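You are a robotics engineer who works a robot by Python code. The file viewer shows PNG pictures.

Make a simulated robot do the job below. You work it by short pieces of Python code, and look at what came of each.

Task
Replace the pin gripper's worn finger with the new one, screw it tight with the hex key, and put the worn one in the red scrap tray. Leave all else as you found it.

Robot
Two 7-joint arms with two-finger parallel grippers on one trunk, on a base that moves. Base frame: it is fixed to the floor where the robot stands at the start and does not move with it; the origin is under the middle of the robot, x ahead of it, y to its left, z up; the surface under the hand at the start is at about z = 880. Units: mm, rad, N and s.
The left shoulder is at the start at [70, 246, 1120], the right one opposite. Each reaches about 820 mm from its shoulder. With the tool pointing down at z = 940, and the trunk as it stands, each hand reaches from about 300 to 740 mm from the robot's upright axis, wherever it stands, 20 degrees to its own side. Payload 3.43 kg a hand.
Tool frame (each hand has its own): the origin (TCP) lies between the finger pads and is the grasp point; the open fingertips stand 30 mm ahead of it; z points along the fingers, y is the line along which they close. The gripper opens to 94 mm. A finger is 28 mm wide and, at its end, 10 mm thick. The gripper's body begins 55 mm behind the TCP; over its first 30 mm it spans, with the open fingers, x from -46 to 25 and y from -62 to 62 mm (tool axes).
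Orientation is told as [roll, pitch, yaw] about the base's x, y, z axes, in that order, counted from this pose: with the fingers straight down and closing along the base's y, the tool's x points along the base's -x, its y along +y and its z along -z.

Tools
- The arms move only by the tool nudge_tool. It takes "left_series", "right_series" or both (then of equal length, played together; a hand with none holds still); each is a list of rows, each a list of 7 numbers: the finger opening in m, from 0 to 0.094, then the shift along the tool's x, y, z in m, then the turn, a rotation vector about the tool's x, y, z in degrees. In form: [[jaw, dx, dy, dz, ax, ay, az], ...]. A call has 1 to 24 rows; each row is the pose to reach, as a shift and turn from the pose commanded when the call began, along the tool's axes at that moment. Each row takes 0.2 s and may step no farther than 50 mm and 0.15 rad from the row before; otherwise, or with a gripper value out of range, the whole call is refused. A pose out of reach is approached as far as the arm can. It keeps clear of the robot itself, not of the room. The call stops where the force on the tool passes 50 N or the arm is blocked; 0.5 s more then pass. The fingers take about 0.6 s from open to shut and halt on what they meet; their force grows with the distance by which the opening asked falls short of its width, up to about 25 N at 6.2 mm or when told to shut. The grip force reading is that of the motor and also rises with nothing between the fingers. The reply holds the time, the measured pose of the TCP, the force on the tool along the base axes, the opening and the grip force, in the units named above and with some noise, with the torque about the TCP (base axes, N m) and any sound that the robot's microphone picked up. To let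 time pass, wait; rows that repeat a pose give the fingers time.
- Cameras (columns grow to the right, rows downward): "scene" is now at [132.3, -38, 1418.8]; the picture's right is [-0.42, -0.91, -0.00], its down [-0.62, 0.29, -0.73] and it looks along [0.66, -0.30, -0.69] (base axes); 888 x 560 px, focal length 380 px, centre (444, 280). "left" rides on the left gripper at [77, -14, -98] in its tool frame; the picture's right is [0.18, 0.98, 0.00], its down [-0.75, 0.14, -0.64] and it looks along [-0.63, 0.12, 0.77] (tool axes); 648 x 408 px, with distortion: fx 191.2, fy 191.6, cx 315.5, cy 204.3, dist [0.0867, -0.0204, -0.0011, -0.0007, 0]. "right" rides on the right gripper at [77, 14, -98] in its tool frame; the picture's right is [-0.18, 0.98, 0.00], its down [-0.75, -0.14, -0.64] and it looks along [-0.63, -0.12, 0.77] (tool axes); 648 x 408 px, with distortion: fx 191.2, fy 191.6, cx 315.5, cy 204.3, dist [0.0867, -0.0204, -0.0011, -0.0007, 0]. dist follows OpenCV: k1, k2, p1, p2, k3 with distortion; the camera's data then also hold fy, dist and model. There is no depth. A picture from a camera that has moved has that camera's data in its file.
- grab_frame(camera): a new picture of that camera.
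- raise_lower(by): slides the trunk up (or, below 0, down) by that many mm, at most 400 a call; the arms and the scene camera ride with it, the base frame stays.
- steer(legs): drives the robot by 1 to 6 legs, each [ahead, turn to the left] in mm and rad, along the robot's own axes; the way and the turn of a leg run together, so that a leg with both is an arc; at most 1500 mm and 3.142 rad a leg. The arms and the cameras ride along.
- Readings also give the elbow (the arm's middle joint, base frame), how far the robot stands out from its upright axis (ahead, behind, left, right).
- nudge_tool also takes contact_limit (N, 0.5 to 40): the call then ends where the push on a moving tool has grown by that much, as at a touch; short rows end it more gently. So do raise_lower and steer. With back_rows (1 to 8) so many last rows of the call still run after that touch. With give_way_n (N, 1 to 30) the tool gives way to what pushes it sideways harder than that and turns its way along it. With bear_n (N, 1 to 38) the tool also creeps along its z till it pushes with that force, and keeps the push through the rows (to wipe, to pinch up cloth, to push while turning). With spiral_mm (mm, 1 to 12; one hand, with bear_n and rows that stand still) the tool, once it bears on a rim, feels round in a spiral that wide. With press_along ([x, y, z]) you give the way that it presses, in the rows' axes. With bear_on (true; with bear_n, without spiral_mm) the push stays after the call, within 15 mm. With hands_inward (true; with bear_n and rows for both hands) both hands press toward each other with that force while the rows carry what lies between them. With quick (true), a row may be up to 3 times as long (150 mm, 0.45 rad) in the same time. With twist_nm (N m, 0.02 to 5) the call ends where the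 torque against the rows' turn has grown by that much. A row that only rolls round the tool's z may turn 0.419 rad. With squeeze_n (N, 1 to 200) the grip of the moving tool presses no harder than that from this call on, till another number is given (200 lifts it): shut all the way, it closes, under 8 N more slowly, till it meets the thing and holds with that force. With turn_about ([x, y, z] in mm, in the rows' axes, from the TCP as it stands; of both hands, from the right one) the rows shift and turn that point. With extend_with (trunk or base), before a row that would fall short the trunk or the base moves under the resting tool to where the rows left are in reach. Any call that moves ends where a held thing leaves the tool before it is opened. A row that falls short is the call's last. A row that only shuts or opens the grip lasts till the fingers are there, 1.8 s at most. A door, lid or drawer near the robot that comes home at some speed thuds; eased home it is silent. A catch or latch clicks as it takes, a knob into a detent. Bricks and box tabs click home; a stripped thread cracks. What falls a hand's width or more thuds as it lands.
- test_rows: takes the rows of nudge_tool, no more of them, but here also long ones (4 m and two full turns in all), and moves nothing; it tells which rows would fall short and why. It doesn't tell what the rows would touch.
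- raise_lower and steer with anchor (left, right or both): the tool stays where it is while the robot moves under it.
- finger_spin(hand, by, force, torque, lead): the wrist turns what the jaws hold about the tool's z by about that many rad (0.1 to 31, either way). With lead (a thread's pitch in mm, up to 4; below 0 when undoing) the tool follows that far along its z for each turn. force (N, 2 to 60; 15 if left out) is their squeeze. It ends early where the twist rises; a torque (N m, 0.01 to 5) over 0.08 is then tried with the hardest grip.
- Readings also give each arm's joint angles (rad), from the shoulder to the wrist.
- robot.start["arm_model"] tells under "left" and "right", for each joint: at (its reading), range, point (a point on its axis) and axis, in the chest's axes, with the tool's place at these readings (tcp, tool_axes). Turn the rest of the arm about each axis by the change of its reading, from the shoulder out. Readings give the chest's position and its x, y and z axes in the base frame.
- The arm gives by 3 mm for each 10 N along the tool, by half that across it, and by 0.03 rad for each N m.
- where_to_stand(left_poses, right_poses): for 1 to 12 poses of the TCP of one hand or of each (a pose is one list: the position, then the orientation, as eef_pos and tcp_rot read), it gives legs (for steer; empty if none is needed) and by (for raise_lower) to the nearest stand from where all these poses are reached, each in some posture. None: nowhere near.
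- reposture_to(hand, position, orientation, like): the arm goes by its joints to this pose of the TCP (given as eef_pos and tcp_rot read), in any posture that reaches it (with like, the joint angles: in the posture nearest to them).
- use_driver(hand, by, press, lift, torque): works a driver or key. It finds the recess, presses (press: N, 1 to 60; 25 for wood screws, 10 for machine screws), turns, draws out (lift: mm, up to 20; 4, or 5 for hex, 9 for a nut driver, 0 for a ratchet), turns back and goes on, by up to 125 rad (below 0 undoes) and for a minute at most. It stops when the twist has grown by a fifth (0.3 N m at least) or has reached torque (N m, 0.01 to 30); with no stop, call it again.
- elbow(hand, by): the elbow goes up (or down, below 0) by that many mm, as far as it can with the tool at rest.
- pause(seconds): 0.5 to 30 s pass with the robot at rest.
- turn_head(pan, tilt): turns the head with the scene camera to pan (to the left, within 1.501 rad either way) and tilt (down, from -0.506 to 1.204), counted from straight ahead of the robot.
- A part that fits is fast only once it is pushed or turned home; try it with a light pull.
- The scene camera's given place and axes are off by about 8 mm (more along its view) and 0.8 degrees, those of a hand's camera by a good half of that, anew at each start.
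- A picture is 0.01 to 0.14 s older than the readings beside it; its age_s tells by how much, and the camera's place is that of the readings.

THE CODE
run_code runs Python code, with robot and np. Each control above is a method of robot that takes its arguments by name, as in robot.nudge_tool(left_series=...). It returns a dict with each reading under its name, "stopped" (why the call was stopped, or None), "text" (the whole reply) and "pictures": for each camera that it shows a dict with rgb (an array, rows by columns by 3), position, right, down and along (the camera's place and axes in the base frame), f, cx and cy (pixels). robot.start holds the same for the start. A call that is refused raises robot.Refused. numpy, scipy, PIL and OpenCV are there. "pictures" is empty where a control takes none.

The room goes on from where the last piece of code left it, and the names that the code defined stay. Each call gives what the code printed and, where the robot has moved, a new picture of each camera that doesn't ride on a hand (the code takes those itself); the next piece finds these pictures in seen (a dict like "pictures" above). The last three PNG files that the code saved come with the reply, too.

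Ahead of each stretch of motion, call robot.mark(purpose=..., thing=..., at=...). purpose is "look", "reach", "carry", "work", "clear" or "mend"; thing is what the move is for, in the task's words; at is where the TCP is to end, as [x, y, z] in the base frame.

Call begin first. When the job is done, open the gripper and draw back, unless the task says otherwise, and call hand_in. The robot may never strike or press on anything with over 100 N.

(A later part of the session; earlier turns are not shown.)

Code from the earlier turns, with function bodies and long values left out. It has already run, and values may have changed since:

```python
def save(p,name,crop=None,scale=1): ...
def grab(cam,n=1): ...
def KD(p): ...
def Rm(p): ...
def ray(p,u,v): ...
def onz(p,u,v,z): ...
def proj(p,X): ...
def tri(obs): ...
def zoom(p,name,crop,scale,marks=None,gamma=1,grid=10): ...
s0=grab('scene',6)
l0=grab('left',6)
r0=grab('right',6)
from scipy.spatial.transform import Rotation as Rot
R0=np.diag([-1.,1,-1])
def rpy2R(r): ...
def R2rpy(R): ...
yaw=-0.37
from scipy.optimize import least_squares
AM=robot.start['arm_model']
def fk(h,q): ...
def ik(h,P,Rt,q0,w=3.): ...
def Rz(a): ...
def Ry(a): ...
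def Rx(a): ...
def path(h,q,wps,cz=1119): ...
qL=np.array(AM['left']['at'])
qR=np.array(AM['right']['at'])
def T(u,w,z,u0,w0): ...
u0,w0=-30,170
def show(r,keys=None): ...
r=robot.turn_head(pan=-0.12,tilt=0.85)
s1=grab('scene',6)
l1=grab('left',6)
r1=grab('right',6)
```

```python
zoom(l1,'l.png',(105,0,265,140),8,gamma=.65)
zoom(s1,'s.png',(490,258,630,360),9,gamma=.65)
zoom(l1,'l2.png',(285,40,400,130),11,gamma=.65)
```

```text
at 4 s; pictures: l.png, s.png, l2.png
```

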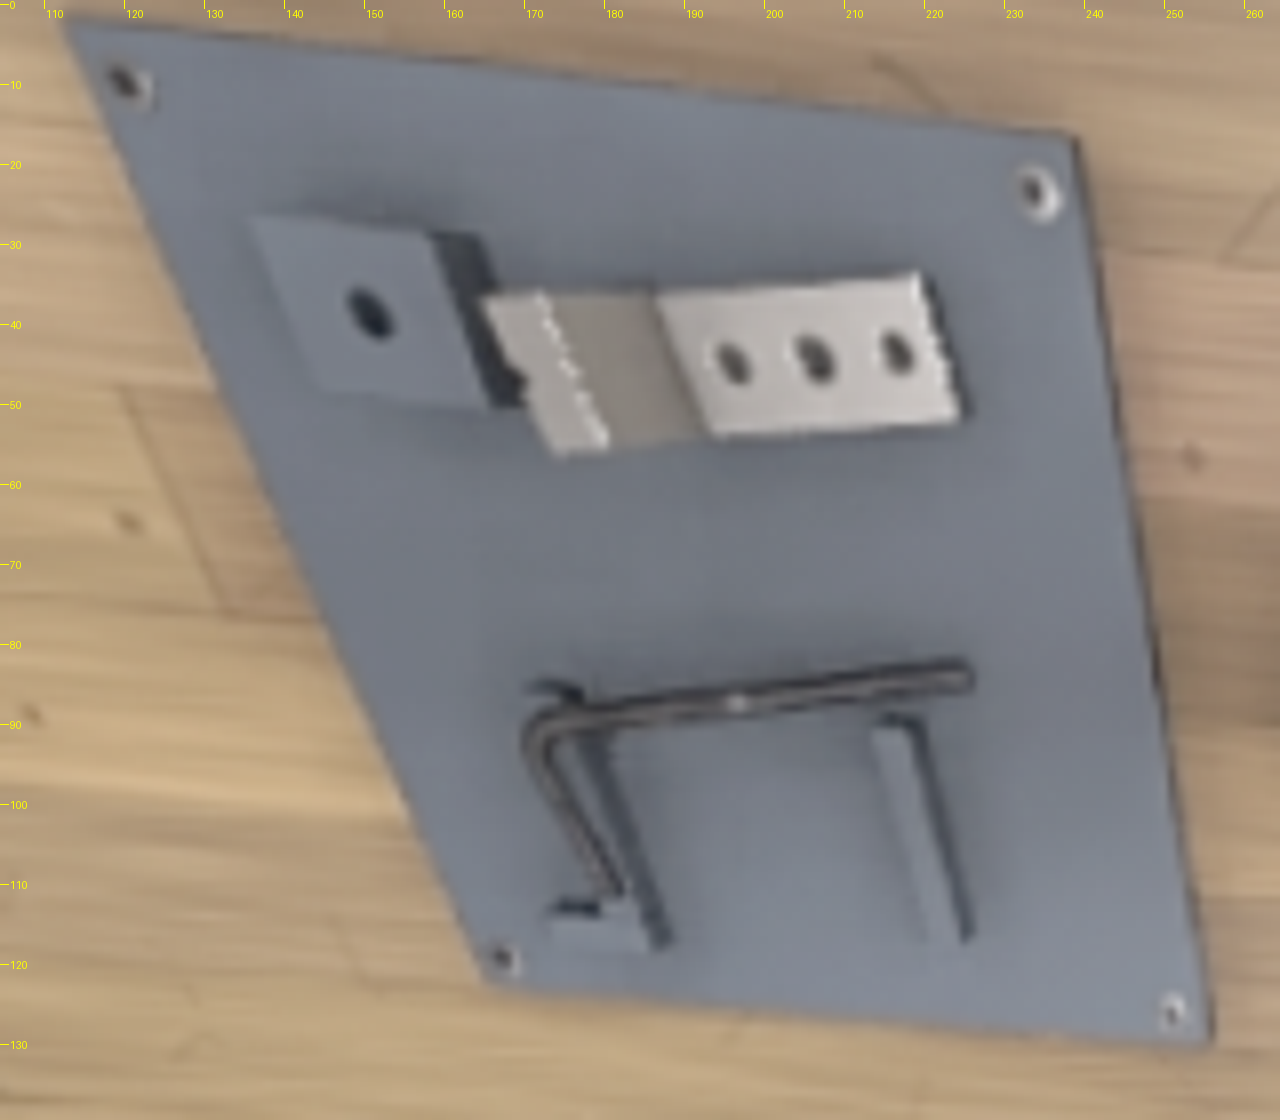

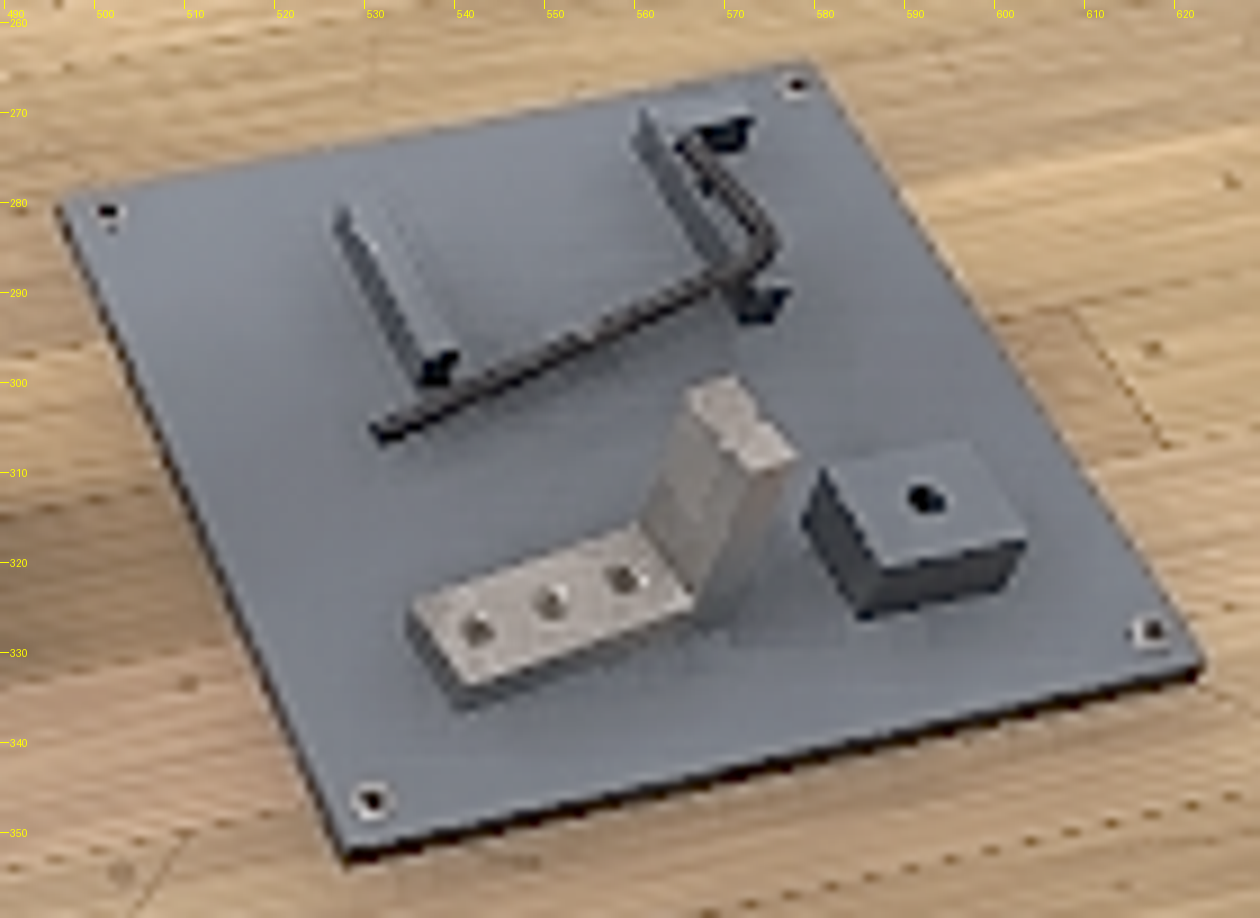

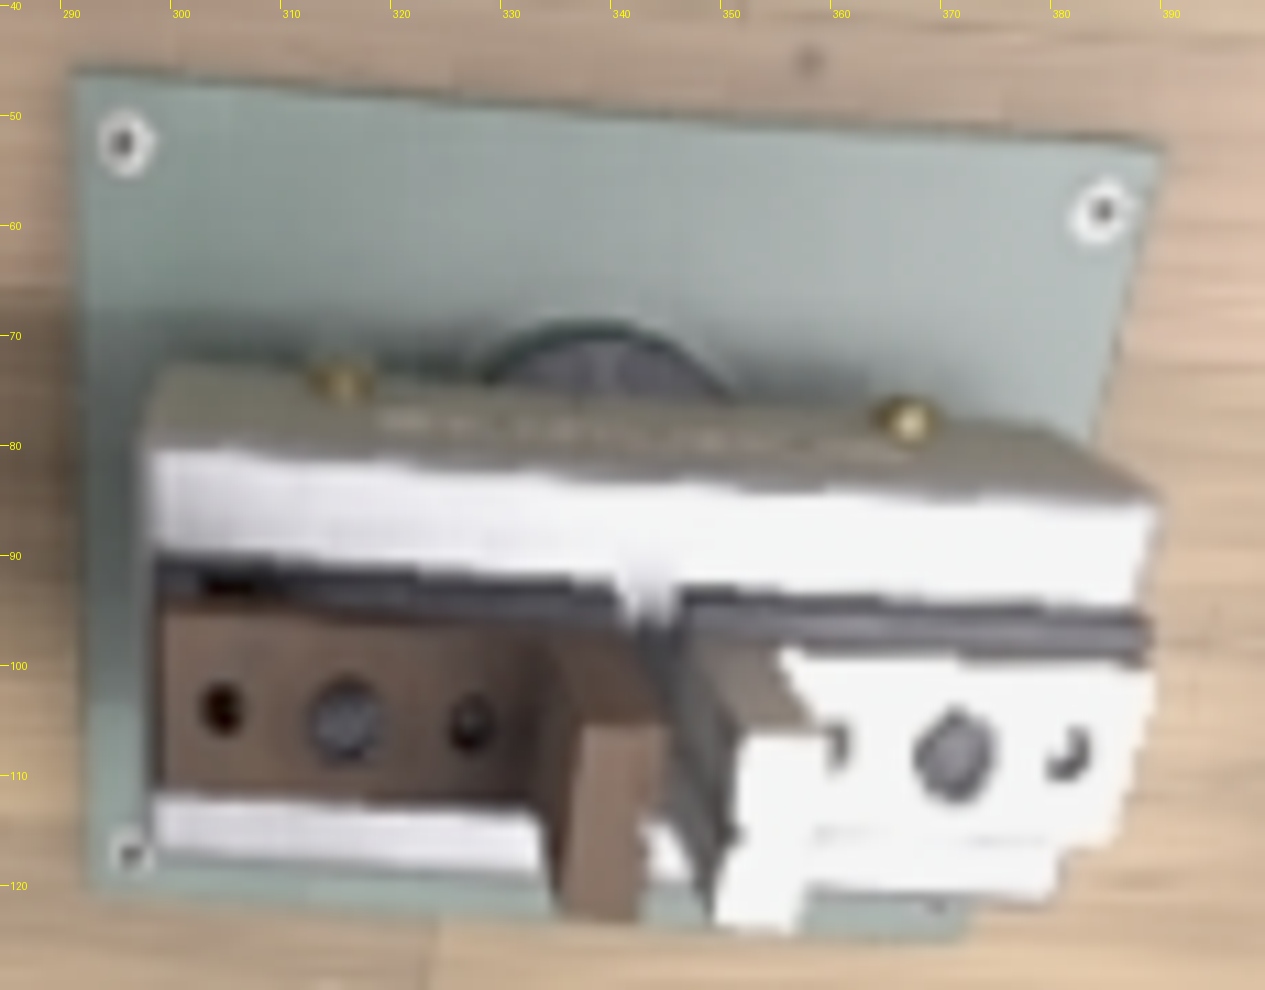

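```python
zoom(r1,'r.png',(335,100,445,205),11,gamma=.65)
zoom(r1,'r2.png',(460,65,648,185),7,gamma=.65)
zoom(s1,'s.png',(365,255,490,378),9,gamma=.65)
```

```text
at 4 s; pictures: r.png, r2.png, s.png
```

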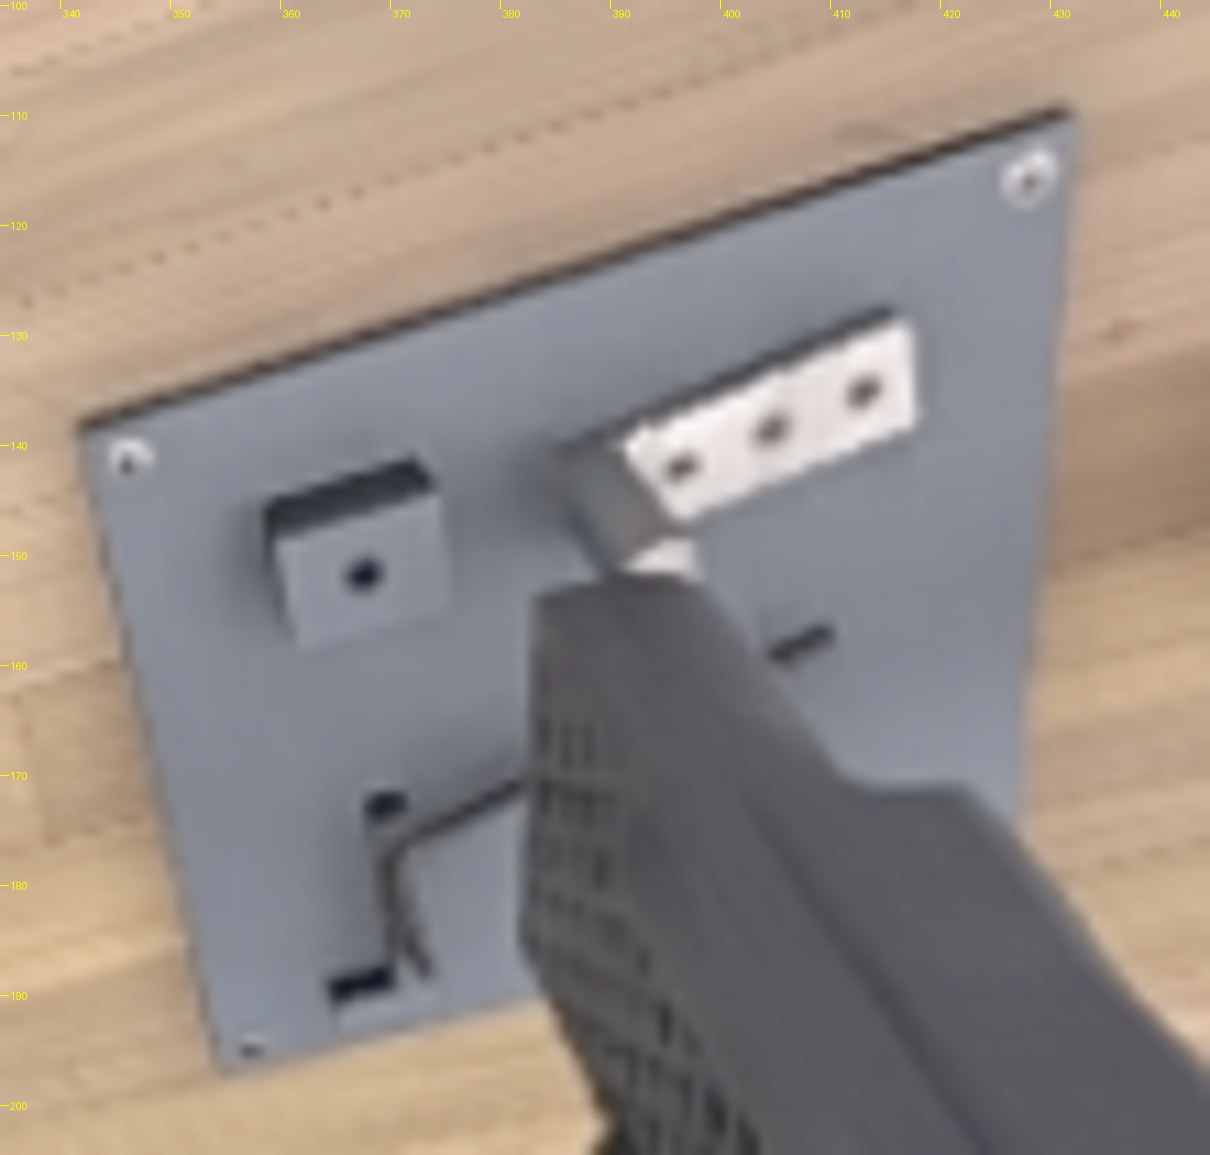

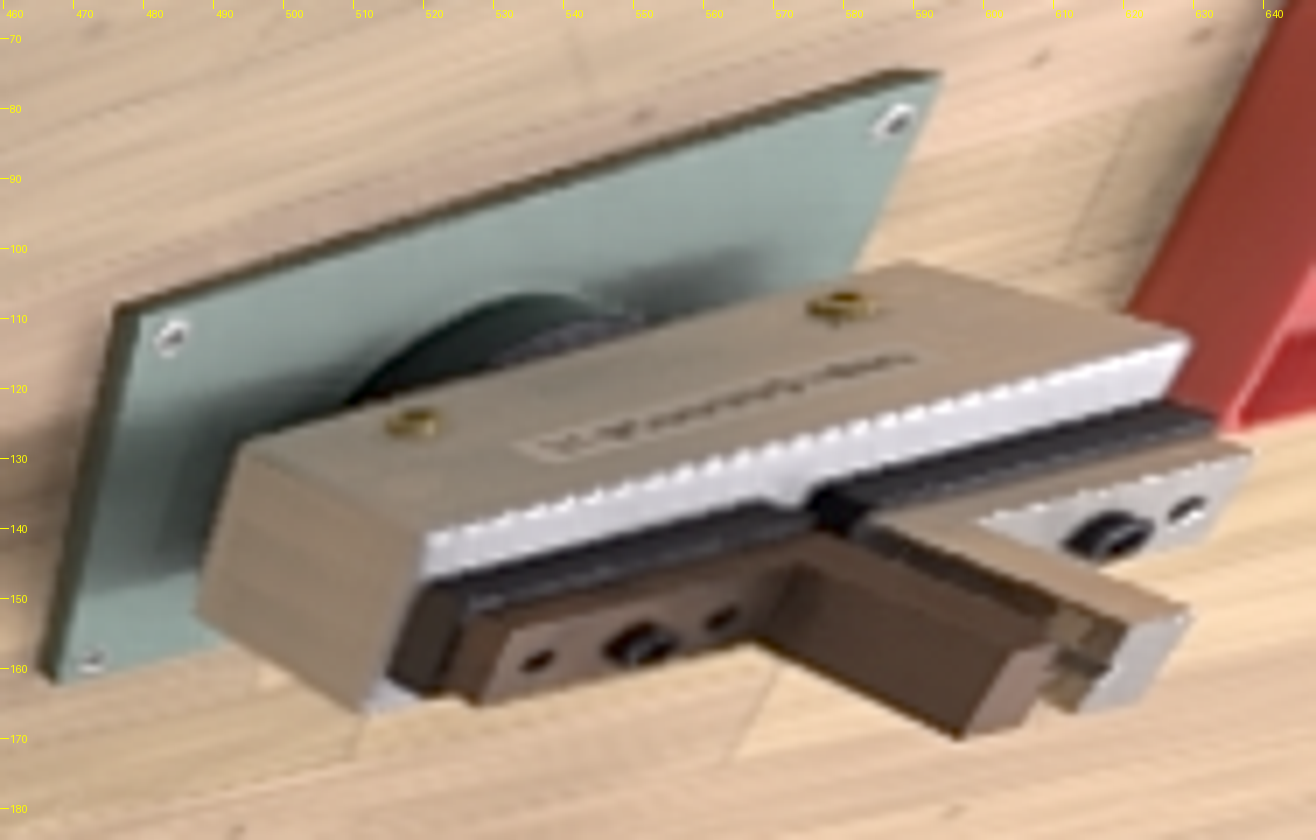

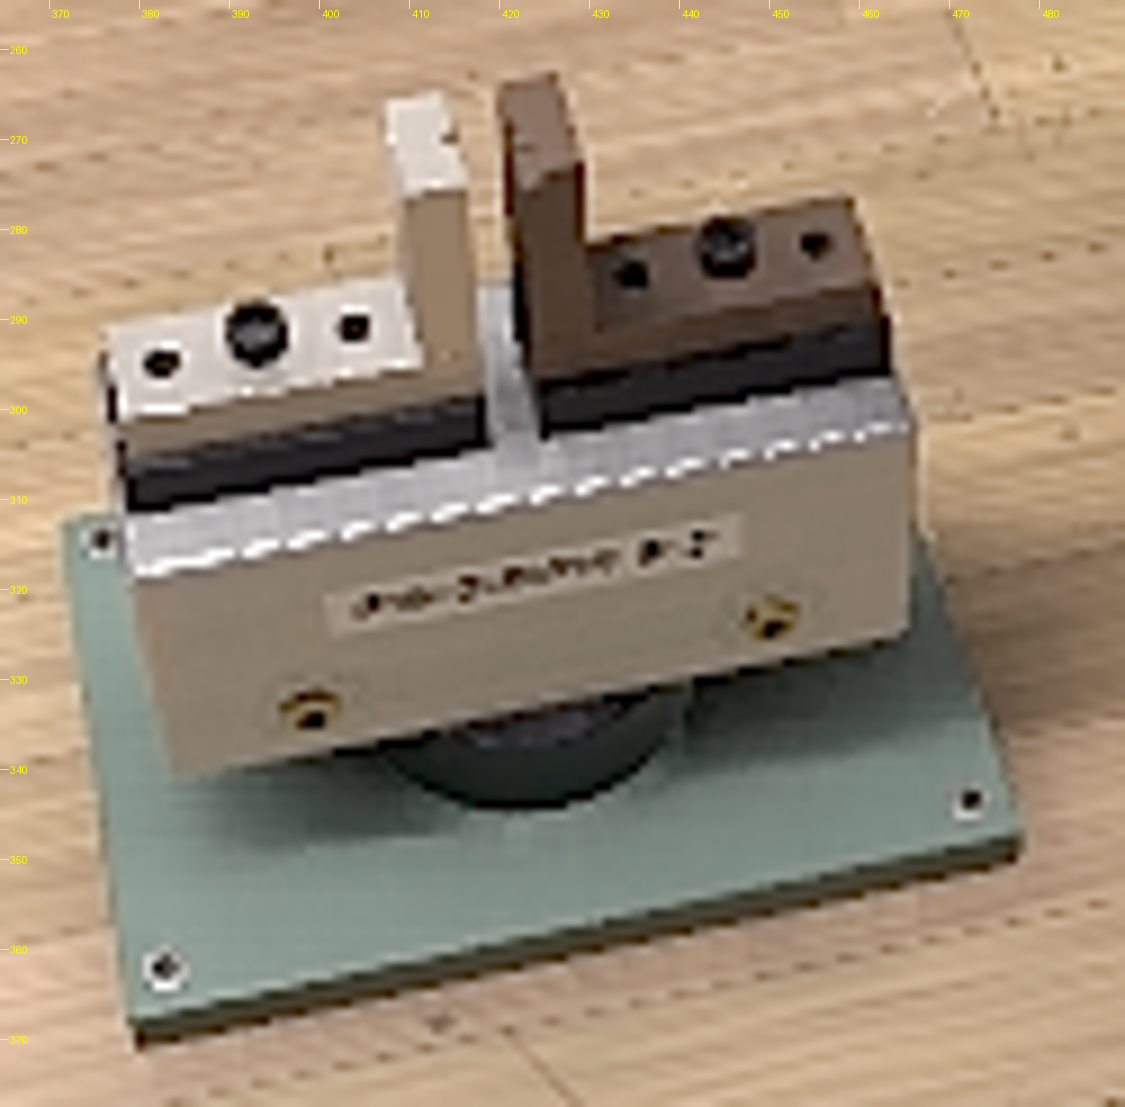

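```python
PIC={'s0':s0,'l0':l0,'r0':r0,'s1':s1,'l1':l1,'r1':r1}
OBS={
'plateNL':{'s0':(558.2,322.8),'r0':(310,150.3),'s1':(530.8,346.3),'l1':(233.4,23.3),'r1':(428,116)},
'plateNR':{'s0':(640.3,320),'r0':(234.5,134.3),'s1':(617.6,327.5),'l1':(119.8,9.4),'r1':(346.1,141.5)},
'plateFL':{'s0':(540.5,270.8),'r0':(300,201.3),'l0':(69.8,97.3),'s1':(501.4,280.8),'l1':(250.9,126)},
'plateFR':{'s0':(612.2,269),'s1':(578,266.8),'l1':(167.3,119.2),'r1':(357.2,194.8)},
'block':{'s0':(618,303.8),'r0':(252,154.3),'s1':(592.3,312.8),'l1':(150.8,38.6),'r1':(367.6,151.7)},
'nf1':{'s0':(570.8,309.3),'r0':(295.2,159.8),'l0':(31,6),'s1':(542.4,327.4),'l1':(216.7,43.5),'r1':(413,135)},
'nf2':{'s0':(578.2,308.2),'r0':(288,159.3),'s1':(550.6,324.5),'l1':(206.5,44.4),'r1':(404.7,138.6)},
'nf3':{'s0':(586,307),'r0':(280.8,158.8),'s1':(558.7,321.7),'l1':(196.2,45),'r1':(396.4,142)},
'screwW':{'s0':(490.7,253),'r0':(363,218.6),'l0':(110.6,124.2),'s1':(445.2,281.3),'l1':(315.8,105),'r1':(552.3,157)},
'screwG':{'s0':(447.3,254),'l0':(175.6,153),'s1':(392.9,290.8),'l1':(371.5,108.3),'r1':(619.6,141.5)},
'w1':{'s0':(499,254.4),'r0':(355.3,216.2),'l0':(98,116.2),'s1':(455,281.5),'l1':(304.7,104),'r1':(536.3,158.7)},
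'w3':{'s0':(481.8,255),'r0':(369.8,218.3),'s1':(434.7,285),'l1':(327.3,105.3),'r1':(562.7,153)},
'greenNR':{'s0':(507.1,312.6),'r0':(347.3,168.6),'l0':(135.5,63.8),'s1':(472.4,343.2),'l1':(295.7,52.4),'r1':(484.2,112.8)},
'greenNL':{'s0':(430.5,315),'l0':(229.5,118.2),'s1':(382.8,361.9),'l1':(384.8,58.6),'r1':(587.8,82)},
'greenFR':{'l1':(296.4,117.2),'r1':(473,158.8),'r0':(336,200.7)},
'greenFL':{'s0':(429.8,280.8),'s1':(375.7,314.4),'l0':(216.5,156.5)},
}
def corr(p,c):
    q=dict(p); R=Rm(p); q['position']=np.array(p['position'])+R@c[:3]
    R=R@Rot.from_rotvec(np.array(c[3:6])/1000).as_matrix(); q['right'],q['down'],q['along']=R.T; return q
CAL={k:np.zeros(6) for k in 'slr'}
EXTRA=[]
def BA(verbose=True):
    global CAL,PT,PC
    names=list(OBS); pics=list(PIC)
    X0=[tri([(corr(PIC[k],CAL[k[0]]),*uv) for k,uv in OBS[n].items()])[0] for n in names]
    x0=np.r_[CAL['s'],CAL['l'],CAL['r'],np.zeros(6*len(pics)),np.ravel(X0)]
    def un(x):
        c={k:x[6*i:6*i+6] for i,k in enumerate('slr')}
        d={k:x[18+6*i:24+6*i] for i,k in enumerate(pics)}
        return c,d,dict(zip(names,x[18+6*len(pics):].reshape(-1,3)))
    def f(x,det=False):
        c,d,P=un(x); res=[]; out={}
        for k in pics:
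            ns=[n for n in names if k in OBS[n]]
            if ns:
                e=proj(corr(PIC[k],c[k[0]]+d[k]),[P[n] for n in ns])-np.array([OBS[n][k] for n in ns])
                res+=list(e.ravel()/0.3); out[k]=dict(zip(ns,e))
            res+=list(d[k]/np.array([.4,.4,.4,1.2,1.2,1.2]))
        res+=list(c['s']/np.array([5,5,8,9,9,9]))
        for k in 'lr': res+=list(c[k]/np.array([3,3,4,5,5,5]))
        for fn in EXTRA: res+=list(fn(c,P))
        return out if det else np.array(res)
    s=least_squares(f,x0,loss='soft_l1',f_scale=2)
    CAL,d,PT=un(s.x); PC={k:corr(PIC[k],CAL[k[0]]+d[k]) for k in pics}
    sd=np.sqrt(np.diag(np.linalg.inv(s.jac.T@s.jac))); cs,_,Ps=un(sd)
    if verbose:
        for k in CAL: print(k,CAL[k],'+-',cs[k])
        for n in names: print(n,PT[n],'+-',Ps[n])
        for k,o in f(s.x,True).items(): print(k,'rms %.2f'%np.sqrt(np.mean(np.square(list(o.values())))),{n:e for n,e in o.items() if np.abs(e).max()>.7})
BA()
```

```text
s [ -3.6   2.6 -10.7   5.4  -0.6  -0.2] +- [2.6 2.5 2.6 3.6 3.6 3.1]
l [ 3.8 -0.1 -2.1  2.6  3.6 10.5] +- [2.2 2.3 2.8 3.4 3.2 3. ]
r [-2.8 -3.1 -2.9  3.4 -2.  -1.7] +- [1.6 2.1 2.5 3.4 3.  2.9]
plateNL [ 455.8 -413.5  887.8] +- [2.7 1.8 3.8]
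plateNR [ 397.1 -556.   888.6] +- [2.5 2.1 3.9]
plateFL [ 588.3 -467.2  889.4] +- [3.5 2.2 3.9]
plateFR [ 530.6 -611.   888.1] +- [3.3 2.6 4.1]
block [ 436.5 -531.9  905.1] +- [2.7 2.  3.8]
nf1 [ 467.7 -448.6  896.6] +- [2.8 1.8 3.8]
nf2 [ 463.9 -463.6  896.8] +- [2.8 1.9 3.8]
nf3 [ 460.  -478.7  896.9] +- [2.8 1.9 3.8]
screwW [ 569.5 -324.6  999.8] +- [3.2 2.  3.3]
screwG [ 598.5 -253.3 1000. ] +- [3.3 2.1 3.3]
w1 [ 563.9 -339.2  995.5] +- [3.2 2.  3.3]
w3 [ 575.8 -310.3  995.5] +- [3.2 2.  3.3]
greenNR [ 513.5 -338.4  891.9] +- [3.  1.9 3.7]
greenNL [ 568.  -204.8  892.2] +- [3.3 2.2 3.7]
greenFR [ 600.7 -374.   892.4] +- [3.6 2.1 3.9]
greenFL [ 653.2 -239.9  894.2] +- [4.2 2.5 4.5]
s0 rms 0.10 {}
l0 rms 0.15 {}
r0 rms 0.10 {}
s1 rms 0.12 {}
l1 rms 0.10 {}
r1 rms 0.09 {}
at 4 s; pictures: none, as the robot has not moved
```

```python
TY=-22.2
A_=Rz(TY)@[1,0,0]; L_=Rz(TY)@[0,1,0]
def tb(X): return Rz(-TY)@np.array(X)   # (w,u,z)
def bt(X): return Rz(TY)@np.array(X,float)
def T3(n,**o):
    X,e=tri([(PC[k],*uv) for k,uv in o.items()]); print(n,X,'tb',tb(X),np.array(e)); return X
for n in PT: print(n,tb(PT[n]))
kt=T3('keytip',s1=(531,305.8),l1=(226,83.6),r1=(410.3,157),r0=(291,177.6),l0=(39,43.4),s0=(563.6,292.6))
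kb=T3('keybend',l1=(169.8,90),s1=(576.8,285.8),r1=(369.3,177),s0=(608,281))
ks=T3('keyshort',l1=(181.3,111.2),s1=(565.3,272.5),r1=(373.2,188.3))
print(np.linalg.norm(kt-kb),np.linalg.norm(ks-kb),(kt-kb)@(ks-kb))
T3('restL near top',s1=(538.5,296.6),l1=(215.5,90.3),s0=(571.2,286.3),r0=(283.8,181.7),l0=(21.5,44))
T3('restL far top',s1=(529.6,279.6),l1=(222,117.3),s0=(566,271.7),l0=(27.5,73))
T3('restR near top',s1=(575.2,289.7),l1=(172.5,85.2),r1=(369.6,173.8),s0=(605.3,285.3))
T3('worn top near outer',s1=(429.2,272.2),l1=(337.7,105.4),r1=(604,158))
T3('worn top far outer',s1=(426,262.6),l1=(335.3,123),r1=(597,170))
T3('good top near outer',s1=(409,276.7),l1=(359.8,106.2),r1=(629.6,151))
T3('good top near inner',s1=(416.5,275),l1=(352,106),r1=(621.3,153.8))
T3('worn foot near end',s1=(461.5,286),l1=(299.3,94.8),r1=(533.2,154))
T3('worn foot far end',s1=(459,276.5),l1=(299.2,111.6),r1=(528,165.2))
T3('new foot near end',s1=(541.5,333.6),l1=(219.4,33.4),r1=(417,128.4))
T3('new foot far end',s1=(535,325),l1=(224.6,52),r1=(418,138.2))
T3('new top near outer',s1=(578.2,307.8),l1=(164.3,36.5),r0=(268,163.3))
T3('new top near inner',s1=(572.3,310),l1=(172,35.8),r0=(273.3,163.2))
T3('new top far inner',s1=(565.8,301),l1=(180.7,55.2),r0=(273.6,172.3))
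T3('tray NR',s1=(326,370),l1=(441,60))
T3('tray NL',s1=(222,389),l1=(535,64))
T3('tray FL',s1=(230,335),l1=(494,130))
T3('tray FR',s1=(322,317),l1=(421,128))
```

```text
plateNL [ 578.3 -210.6  887.8]
plateNR [ 577.7 -364.7  888.6]
plateFL [ 721.3 -210.3  889.4]
plateFR [ 722.1 -365.2  888.1]
block [ 605.1 -327.6  905.1]
nf1 [ 602.5 -238.7  896.6]
nf2 [ 604.7 -254.   896.8]
nf3 [ 606.7 -269.4  896.9]
screwW [650.  -85.3 999.8]
screwG [ 649.9   -8.4 1000. ]
w1 [ 650.3 -100.9  995.5]
w3 [650.3 -69.7 995.5]
greenNR [ 603.3 -119.3  891.9]
greenNL [603.3  25.  892.2]
greenFR [ 697.5 -119.3  892.4]
greenFL [695.4  24.7 894.2]
keytip [ 514.3 -470.2  889.6] tb [ 653.8 -241.1  889.6] [0.1 0.5 0.7 1.3 0.3 0.3]
keybend [ 493.8 -559.4  903. ] tb [ 668.5 -331.4  903. ] [0.9 0.9 0.3 1.1]
keyshort [ 526.8 -566.9  902.8] tb [ 701.9 -325.9  902.8] [0.9 0.3 0.8]
92.50458709233463 33.8238002411048 9.605664720562878
restL near top [ 517.4 -489.5  897. ] tb [ 664.  -257.7  897. ] [0.6 0.5 0.1 0.3 0.5]
restL far top [ 557.8 -507.7  895.1] tb [ 708.3 -259.3  895.1] [0.7 0.9 1.2 1.4]
restR near top [ 490.9 -554.5  896.4] tb [ 664.1 -327.9  896.4] [0.6 1.3 1.  0.9]
worn top near outer [ 570.5 -298.1 1035.3] tb [ 640.9  -60.5 1035.3] [0.2 0.5 0.3]
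worn top far outer [ 588.3 -305.  1035.4] tb [ 660.   -60.1 1035.4] [0.1 0.5 0.4]
good top near outer [ 580.8 -272.3 1033.7] tb [ 640.6  -32.7 1033.7] [0.2 0.2 0.1]
good top near inner [ 576.8 -281.6 1035.1] tb [ 640.5  -42.8 1035.1] [0.2 0.1 0.1]
worn foot near end [ 551.9 -341.7  994.7] tb [ 640.1 -107.9  994.7] [0.3 0.5 0.2]
worn foot far end [ 569.8 -349.7  994.7] tb [ 659.7 -108.5  994.7] [0.7 0.9 0.6]
new foot near end [ 459.7 -438.   897.1] tb [ 591.1 -231.9  897.1] [0.5 0.9 0.5]
new foot far end [ 479.4 -443.4  896. ] tb [ 611.3 -229.4  896. ] [0.9 0.1 1. ]
new top near outer [ 445.7 -494.3  938.3] tb [ 599.4 -289.3  938.3] [0.2 0.2 0.1]
new top near inner [ 448.1 -484.4  937.3] tb [ 597.9 -279.2  937.3] [0.3 0.1 0.2]
new top far inner [ 467.1 -489.9  937. ] tb [ 617.6 -277.1  937. ] [0.2 0.6 0.7]
tray NR [ 597.8 -127.   906.4] tb [601.4 108.3 906.4] [0.2 0.2]
tray NL [652.3   4.9 911.8] tb [602.1 251.  911.8] [0.2 0.2]
tray FL [744.  -28.4 909.5] tb [699.6 254.8 909.5] [2.2 2.2]
tray FR [ 686.7 -159.3  917.9] tb [696.  112.  917.9] [4. 4.]
at 4 s; pictures: none, as the robot has not moved
```

```python
from scipy.interpolate import CubicSpline, PchipInterpolator
from scipy.spatial.transform import RotationSpline, Slerp
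def read(n=5):
    rs=[robot.grab_frame(camera='right') for i in range(n)]
    o={}
    for h in ('left','right'):
        o[h]=dict(p=np.mean([r[h+'_eef_pos'] for r in rs],0),R=Rot.from_matrix([rpy2R(r[h+'_tcp_rot']) for r in rs]).mean().as_matrix(),
          F=np.mean([r[h+'_force'] for r in rs],0),M=np.mean([r[h+'_torque'] for r in rs],0),w=np.mean([r[h+'_grip_width'] for r in rs]),g=np.mean([r[h+'_grip_force'] for r in rs]),q=np.mean([r[h+'_joint angles'] for r in rs],0))
    return o
JAW={'left':94.,'right':94.}
def dense(p0,R0_,j0,wps,N=400):
    P=np.array([p0]+[w[0] for w in wps],float); Rs=[R0_]+[w[1] for w in wps]; J=[j0]+[w[2] for w in wps]
    d=[max(np.linalg.norm(P[i+1]-P[i])/45,Rot.from_matrix(Rs[i+1]@Rs[i].T).magnitude()/.135,1e-3) for i in range(len(wps))]
    t=np.r_[0,np.cumsum(d)]; s=np.linspace(0,t[-1],N)
    Pp=bt((PchipInterpolator(t,np.array([tb(x) for x in P]))(s)).T).T
    Rr=Slerp(t,Rot.from_matrix(Rs))(s); Jj=np.interp(s,t,J)
    c=np.r_[0,np.cumsum(np.maximum(np.maximum(np.linalg.norm(np.diff(Pp,axis=0),axis=1)/48,(Rr[1:]*Rr[:-1].inv()).magnitude()/.145),1e-9))]
    return Pp,Rr,Jj,c
def ease(n):
    v=np.ones(n)
    if n>=4: v[0]=.55; v[-1]=.4; v[-2]=.8
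    return np.cumsum(v)/v.sum()
def mkrows(st,h,D,n):
    Pp,Rr,Jj,c=D; p0,Rc=st[h]['p'],st[h]['R']; rows=[]
    for s in ease(n)*c[-1]:
        x=np.interp(s,c,np.arange(len(c))); i=min(int(x),len(c)-2); f=x-i
        p=Pp[i]*(1-f)+Pp[i+1]*f; R=Slerp([0,1],Rr[i:i+2])(min(f,1)).as_matrix()
        rows.append([float(np.clip(Jj[i]*(1-f)+Jj[i+1]*f,0,94))/1000,*map(float,Rc.T@(p-p0)/1000),*map(float,np.degrees(Rot.from_matrix(Rc.T@R).as_rotvec()))])
    return rows
def plan(left=None,right=None,n=None,slow=1.):
    st=read(); D={h:dense(st[h]['p'],st[h]['R'],JAW[h],w) for h,w in (('left',left),('right',right)) if w}
    c=max(d[3][-1] for d in D.values())*slow
    m=1
    while ease(m)[0]*c>1 or (m>1 and np.diff(ease(m)).max()*c>1): m+=1
    m=max(m,n or 0)
    return {h+'_series':mkrows(st,h,d,m) for h,d in D.items()}
def brief(r,hs=('left','right')):
    print('t',r['time_s'],'stopped:',r['stopped'])
    for h in hs:
        print(' ',h,'tb',tb(r[h+'_eef_pos']),'rot',np.round(np.degrees(R2rpy(Rz(-TY)@rpy2R(r[h+'_tcp_rot']))),1),'F',r[h+'_force'],'M',r[h+'_torque'],'w',r[h+'_grip_width'],'g',r[h+'_grip_force'],'q',np.round(r[h+'_joint angles'],2).tolist())
    for l in r['text'].split('\n'):
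        if not l.startswith(('left_','right_','time_s','trunk travel','robot x','stands out','chest','head pan')): print('  >',l)
def go(left=None,right=None,n=None,slow=1.,test=False,**kw):
    a=plan(left,right,n,slow)
    if test: print(len(list(a.values())[0]),'rows;',robot.test_rows(**a)['text']); return a
    r=robot.nudge_tool(**a,**kw)
    for h,w in (('left',left),('right',right)):
        if w: JAW[h]=w[-1][2]
    brief(r,[h for h,w in (('left',left),('right',right)) if w]); return r
def mk(purpose,thing,p): robot.mark(purpose=purpose,thing=thing,at=[round(float(x),1) for x in p])
def RT(yaw): return Rz(TY+yaw)@R0
kd=(kt-kb)/np.linalg.norm(kt-kb); kg=kt-kd*40
print(tb(kg))
Rk=RT(9.2-90)
pre=np.r_[kg[:2],1000]
a=go(right=[(bt([600,-310,1100]),RT(-55),55),(pre,Rk,30)],test=True)
```

```text
[ 660.2 -280.1  895.4]
Traceback (most recent call last):
  File "code11", line 57, in <module>
    a=go(right=[(bt([600,-310,1100]),RT(-55),55),(pre,Rk,30)],test=True)
  File "code11", line 45, in go
    a=plan(left,right,n,slow)
  File "code11", line 32, in plan
    st=read(); D={h:dense(st[h]['p'],st[h]['R'],JAW[h],w) for h,w in (('left',left),('right',right)) if w}
  File "code11", line 8, in read
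    o[h]=dict(p=np.mean([r[h+'_eef_pos'] for r in rs],0),R=Rot.from_matrix([rpy2R(r[h+'_tcp_rot']) for r in rs]).mean().as_matrix(),
                         ~^^^^^^^^^^^^^^
KeyError: 'left_eef_pos'
at 4 s; pictures: none, as the robot has not moved
```

```python
g=robot.grab_frame(camera='right'); print(g.keys()); print(g['text'])
np.set_printoptions(precision=3,suppress=True)
for i in range(4):
    p=robot.grab_frame(camera='right')['pictures']['right']; print(p['position'],p['right'],p['along'],p['age_s'])
print(r['right_eef_pos'],r['right_tcp_rot'])
for h,p in (('left',l0),('right',r0)):
    Rt=rpy2R(robot.start[h+'_tcp_rot']); print(h,Rt.T@(p['position']-robot.start[h+'_eef_pos']),'\n',Rt.T@Rm(p))
for h,p in (('left',l1),('right',r1)):
    Rt=rpy2R(r[h+'_tcp_rot']); print(h,Rt.T@(p['position']-r[h+'_eef_pos']),'\n',Rt.T@Rm(p))
t=robot.test_rows(right_series=[[0.094,0,0,0.001,0,0,0]]); print(t.keys(),t['text'])
np.set_printoptions(precision=1,suppress=True)
```

```text
dict_keys(['stopped', 'text', 'taken', 'pictures'])
taken
[ 241.  -505.7 1279.9] [0.636 0.771 0.001] [ 0.496 -0.408 -0.766] 0.112
[ 241.  -505.7 1279.9] [0.636 0.771 0.001] [ 0.496 -0.408 -0.766] 0.112
[ 241.  -505.7 1279.9] [0.636 0.771 0.001] [ 0.496 -0.408 -0.766] 0.112
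[ 241.  -505.7 1279.9] [0.636 0.771 0.001] [ 0.496 -0.408 -0.766] 0.112
[302.2, -554.9, 1181.2] [0.0, -0.003, -0.505]
left [ 77.504 -14.7   -97.955] 
 [[ 0.183 -0.753 -0.632]
 [ 0.983  0.14   0.118]
 [-0.    -0.643  0.766]]
right [ 78.871  14.258 -99.914] 
 [[-0.185 -0.753 -0.632]
 [ 0.983 -0.144 -0.116]
 [-0.003 -0.643  0.766]]
left [  76.22   -14.638 -100.391] 
 [[ 0.183 -0.754 -0.631]
 [ 0.983  0.141  0.116]
 [ 0.002 -0.642  0.767]]
right [ 77.068  13.45  -98.932] 
 [[-0.184 -0.755 -0.629]
 [ 0.983 -0.141 -0.118]
 [-0.    -0.64   0.768]]
dict_keys(['stopped', 'text', 'every row is in reach', 'pictures']) every row is in reach
at 4 s; pictures: scene
```

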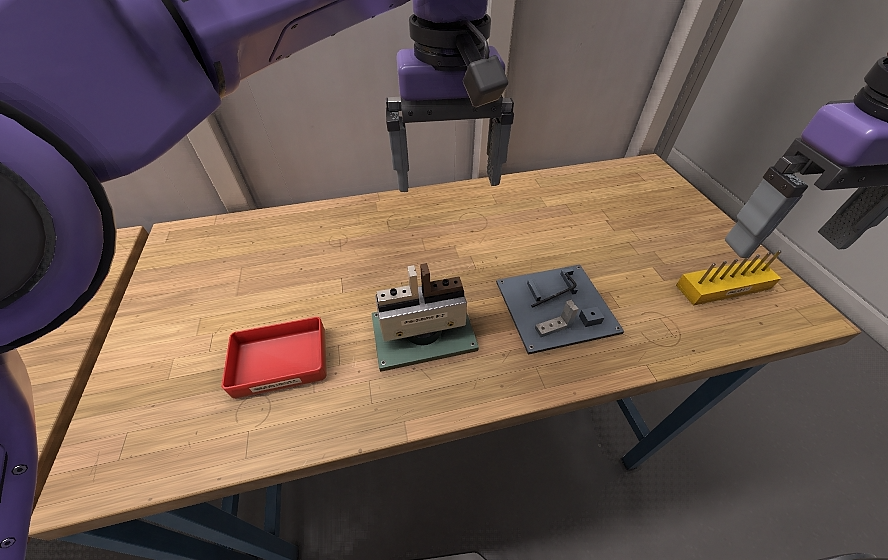

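```python
def mount(h):
    s=1 if h=='left' else -1; az=np.radians(10.55); ti=np.radians(40)
    right=np.array([s*np.sin(az),np.cos(az),0]); along=np.array([-np.sin(ti)*np.cos(az),s*np.sin(ti)*np.sin(az),np.cos(ti)])
    return np.array([77,-s*14.3,-98.3]),np.array([right,np.cross(along,right),along]).T
def tcp_of(p,h):
    m,M=mount(h); R=Rm(p)@M.T; return np.array(p['position'])-R@m,R
def read():
    o={}
    for h in ('left','right'):
        p,R=tcp_of(robot.grab_frame(camera=h)['pictures'][h],h); o[h]=dict(p=p,R=R)
    return o
def state():
    st=read()
    for h in st: print(h,'tb',np.round(tb(st[h]['p']),2).tolist(),'rot',np.round(np.degrees(R2rpy(Rz(-TY)@st[h]['R'])),2).tolist())
    return st
state()
wp=[(bt([600,-310,1100]),RT(-55),55),(pre,Rk,30)]
a=plan(right=wp); t=robot.test_rows(**a)['text']; print(len(a['right_series']),t)
if 'every row' in t:
    mk('reach','hex key',pre); r=go(right=wp); st=state()
    r2=grab('right',4); save(r2,'r.png',None,2)
```

```text
left tb [662.49, -91.49, 1191.97] rot [-0.06, 0.01, -6.82]
right tb [488.98, -400.36, 1181.58] rot [0.05, 0.01, -6.78]
11 every row is in reach
t 6.3 stopped: None
  right tb [ 660.7 -281.2  999.3] rot [  0.1  -0.1 -80.6] F [-0.1, 0.3, -0.1] M [0.01, 0.03, -0.01] w 30.3 g 0.1 q [2.3, 0.75, 0.81, 1.7, -0.61, -1.58, 2.43]
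  > right joints allow a turn about the tool's z of: [1.571, -6.283]
left tb [662.44, -91.32, 1191.99] rot [-0.06, -0.01, -6.82]
right tb [660.62, -280.67, 998.6] rot [0.09, 0.06, -80.58]
at 6 s; pictures: scene, r.png
```

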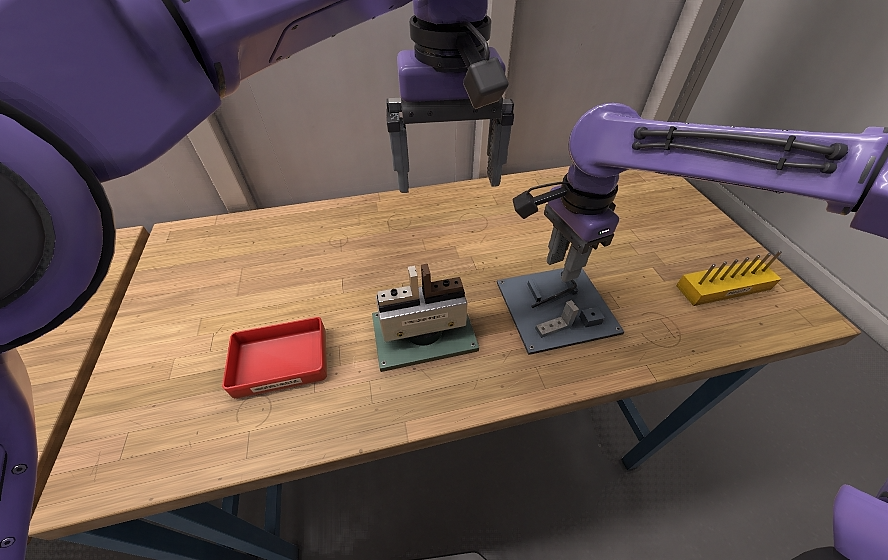

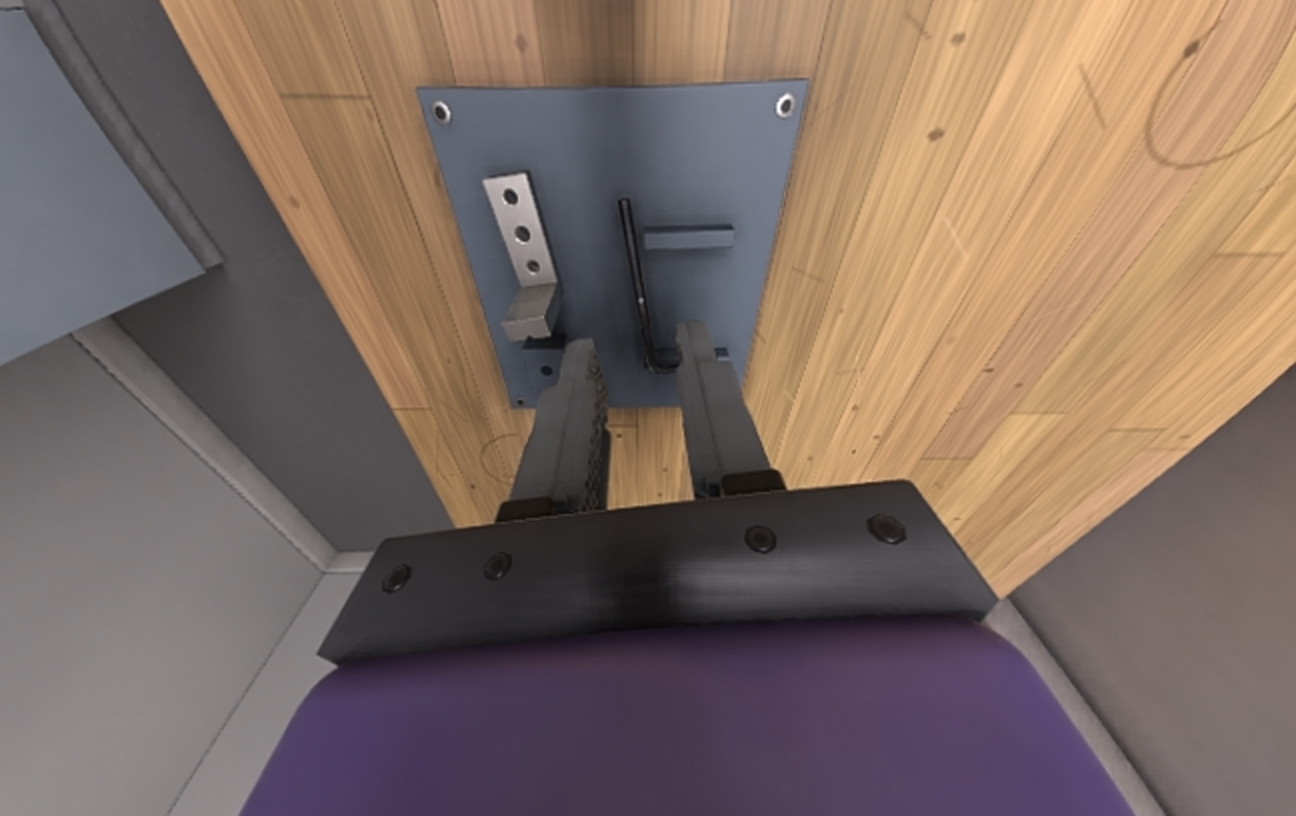

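```python
p=corr(r2,CAL['r'])
ns=['plateNL','plateNR','plateFL','block','nf1','nf2','nf3']
m=proj(p,[PT[n] for n in ns]+[kt,kb,ks]); print(m)
zoom(r2,'r.png',(205,35,410,210),6,marks=m,gamma=.65)
zoom(r2,'r2.png',(235,80,375,205),9,gamma=.55)
```

```text
[[219.9  57.7]
 [259.5 201.3]
 [390.8  53.8]
 [272.8 185.5]
 [254.8  99.1]
 [260.8 117.4]
 [266.1 133.7]
 [310.9  99.8]
 [325.5 186.4]
 [353.3 182. ]]
at 6 s; pictures: r.png, r2.png
```

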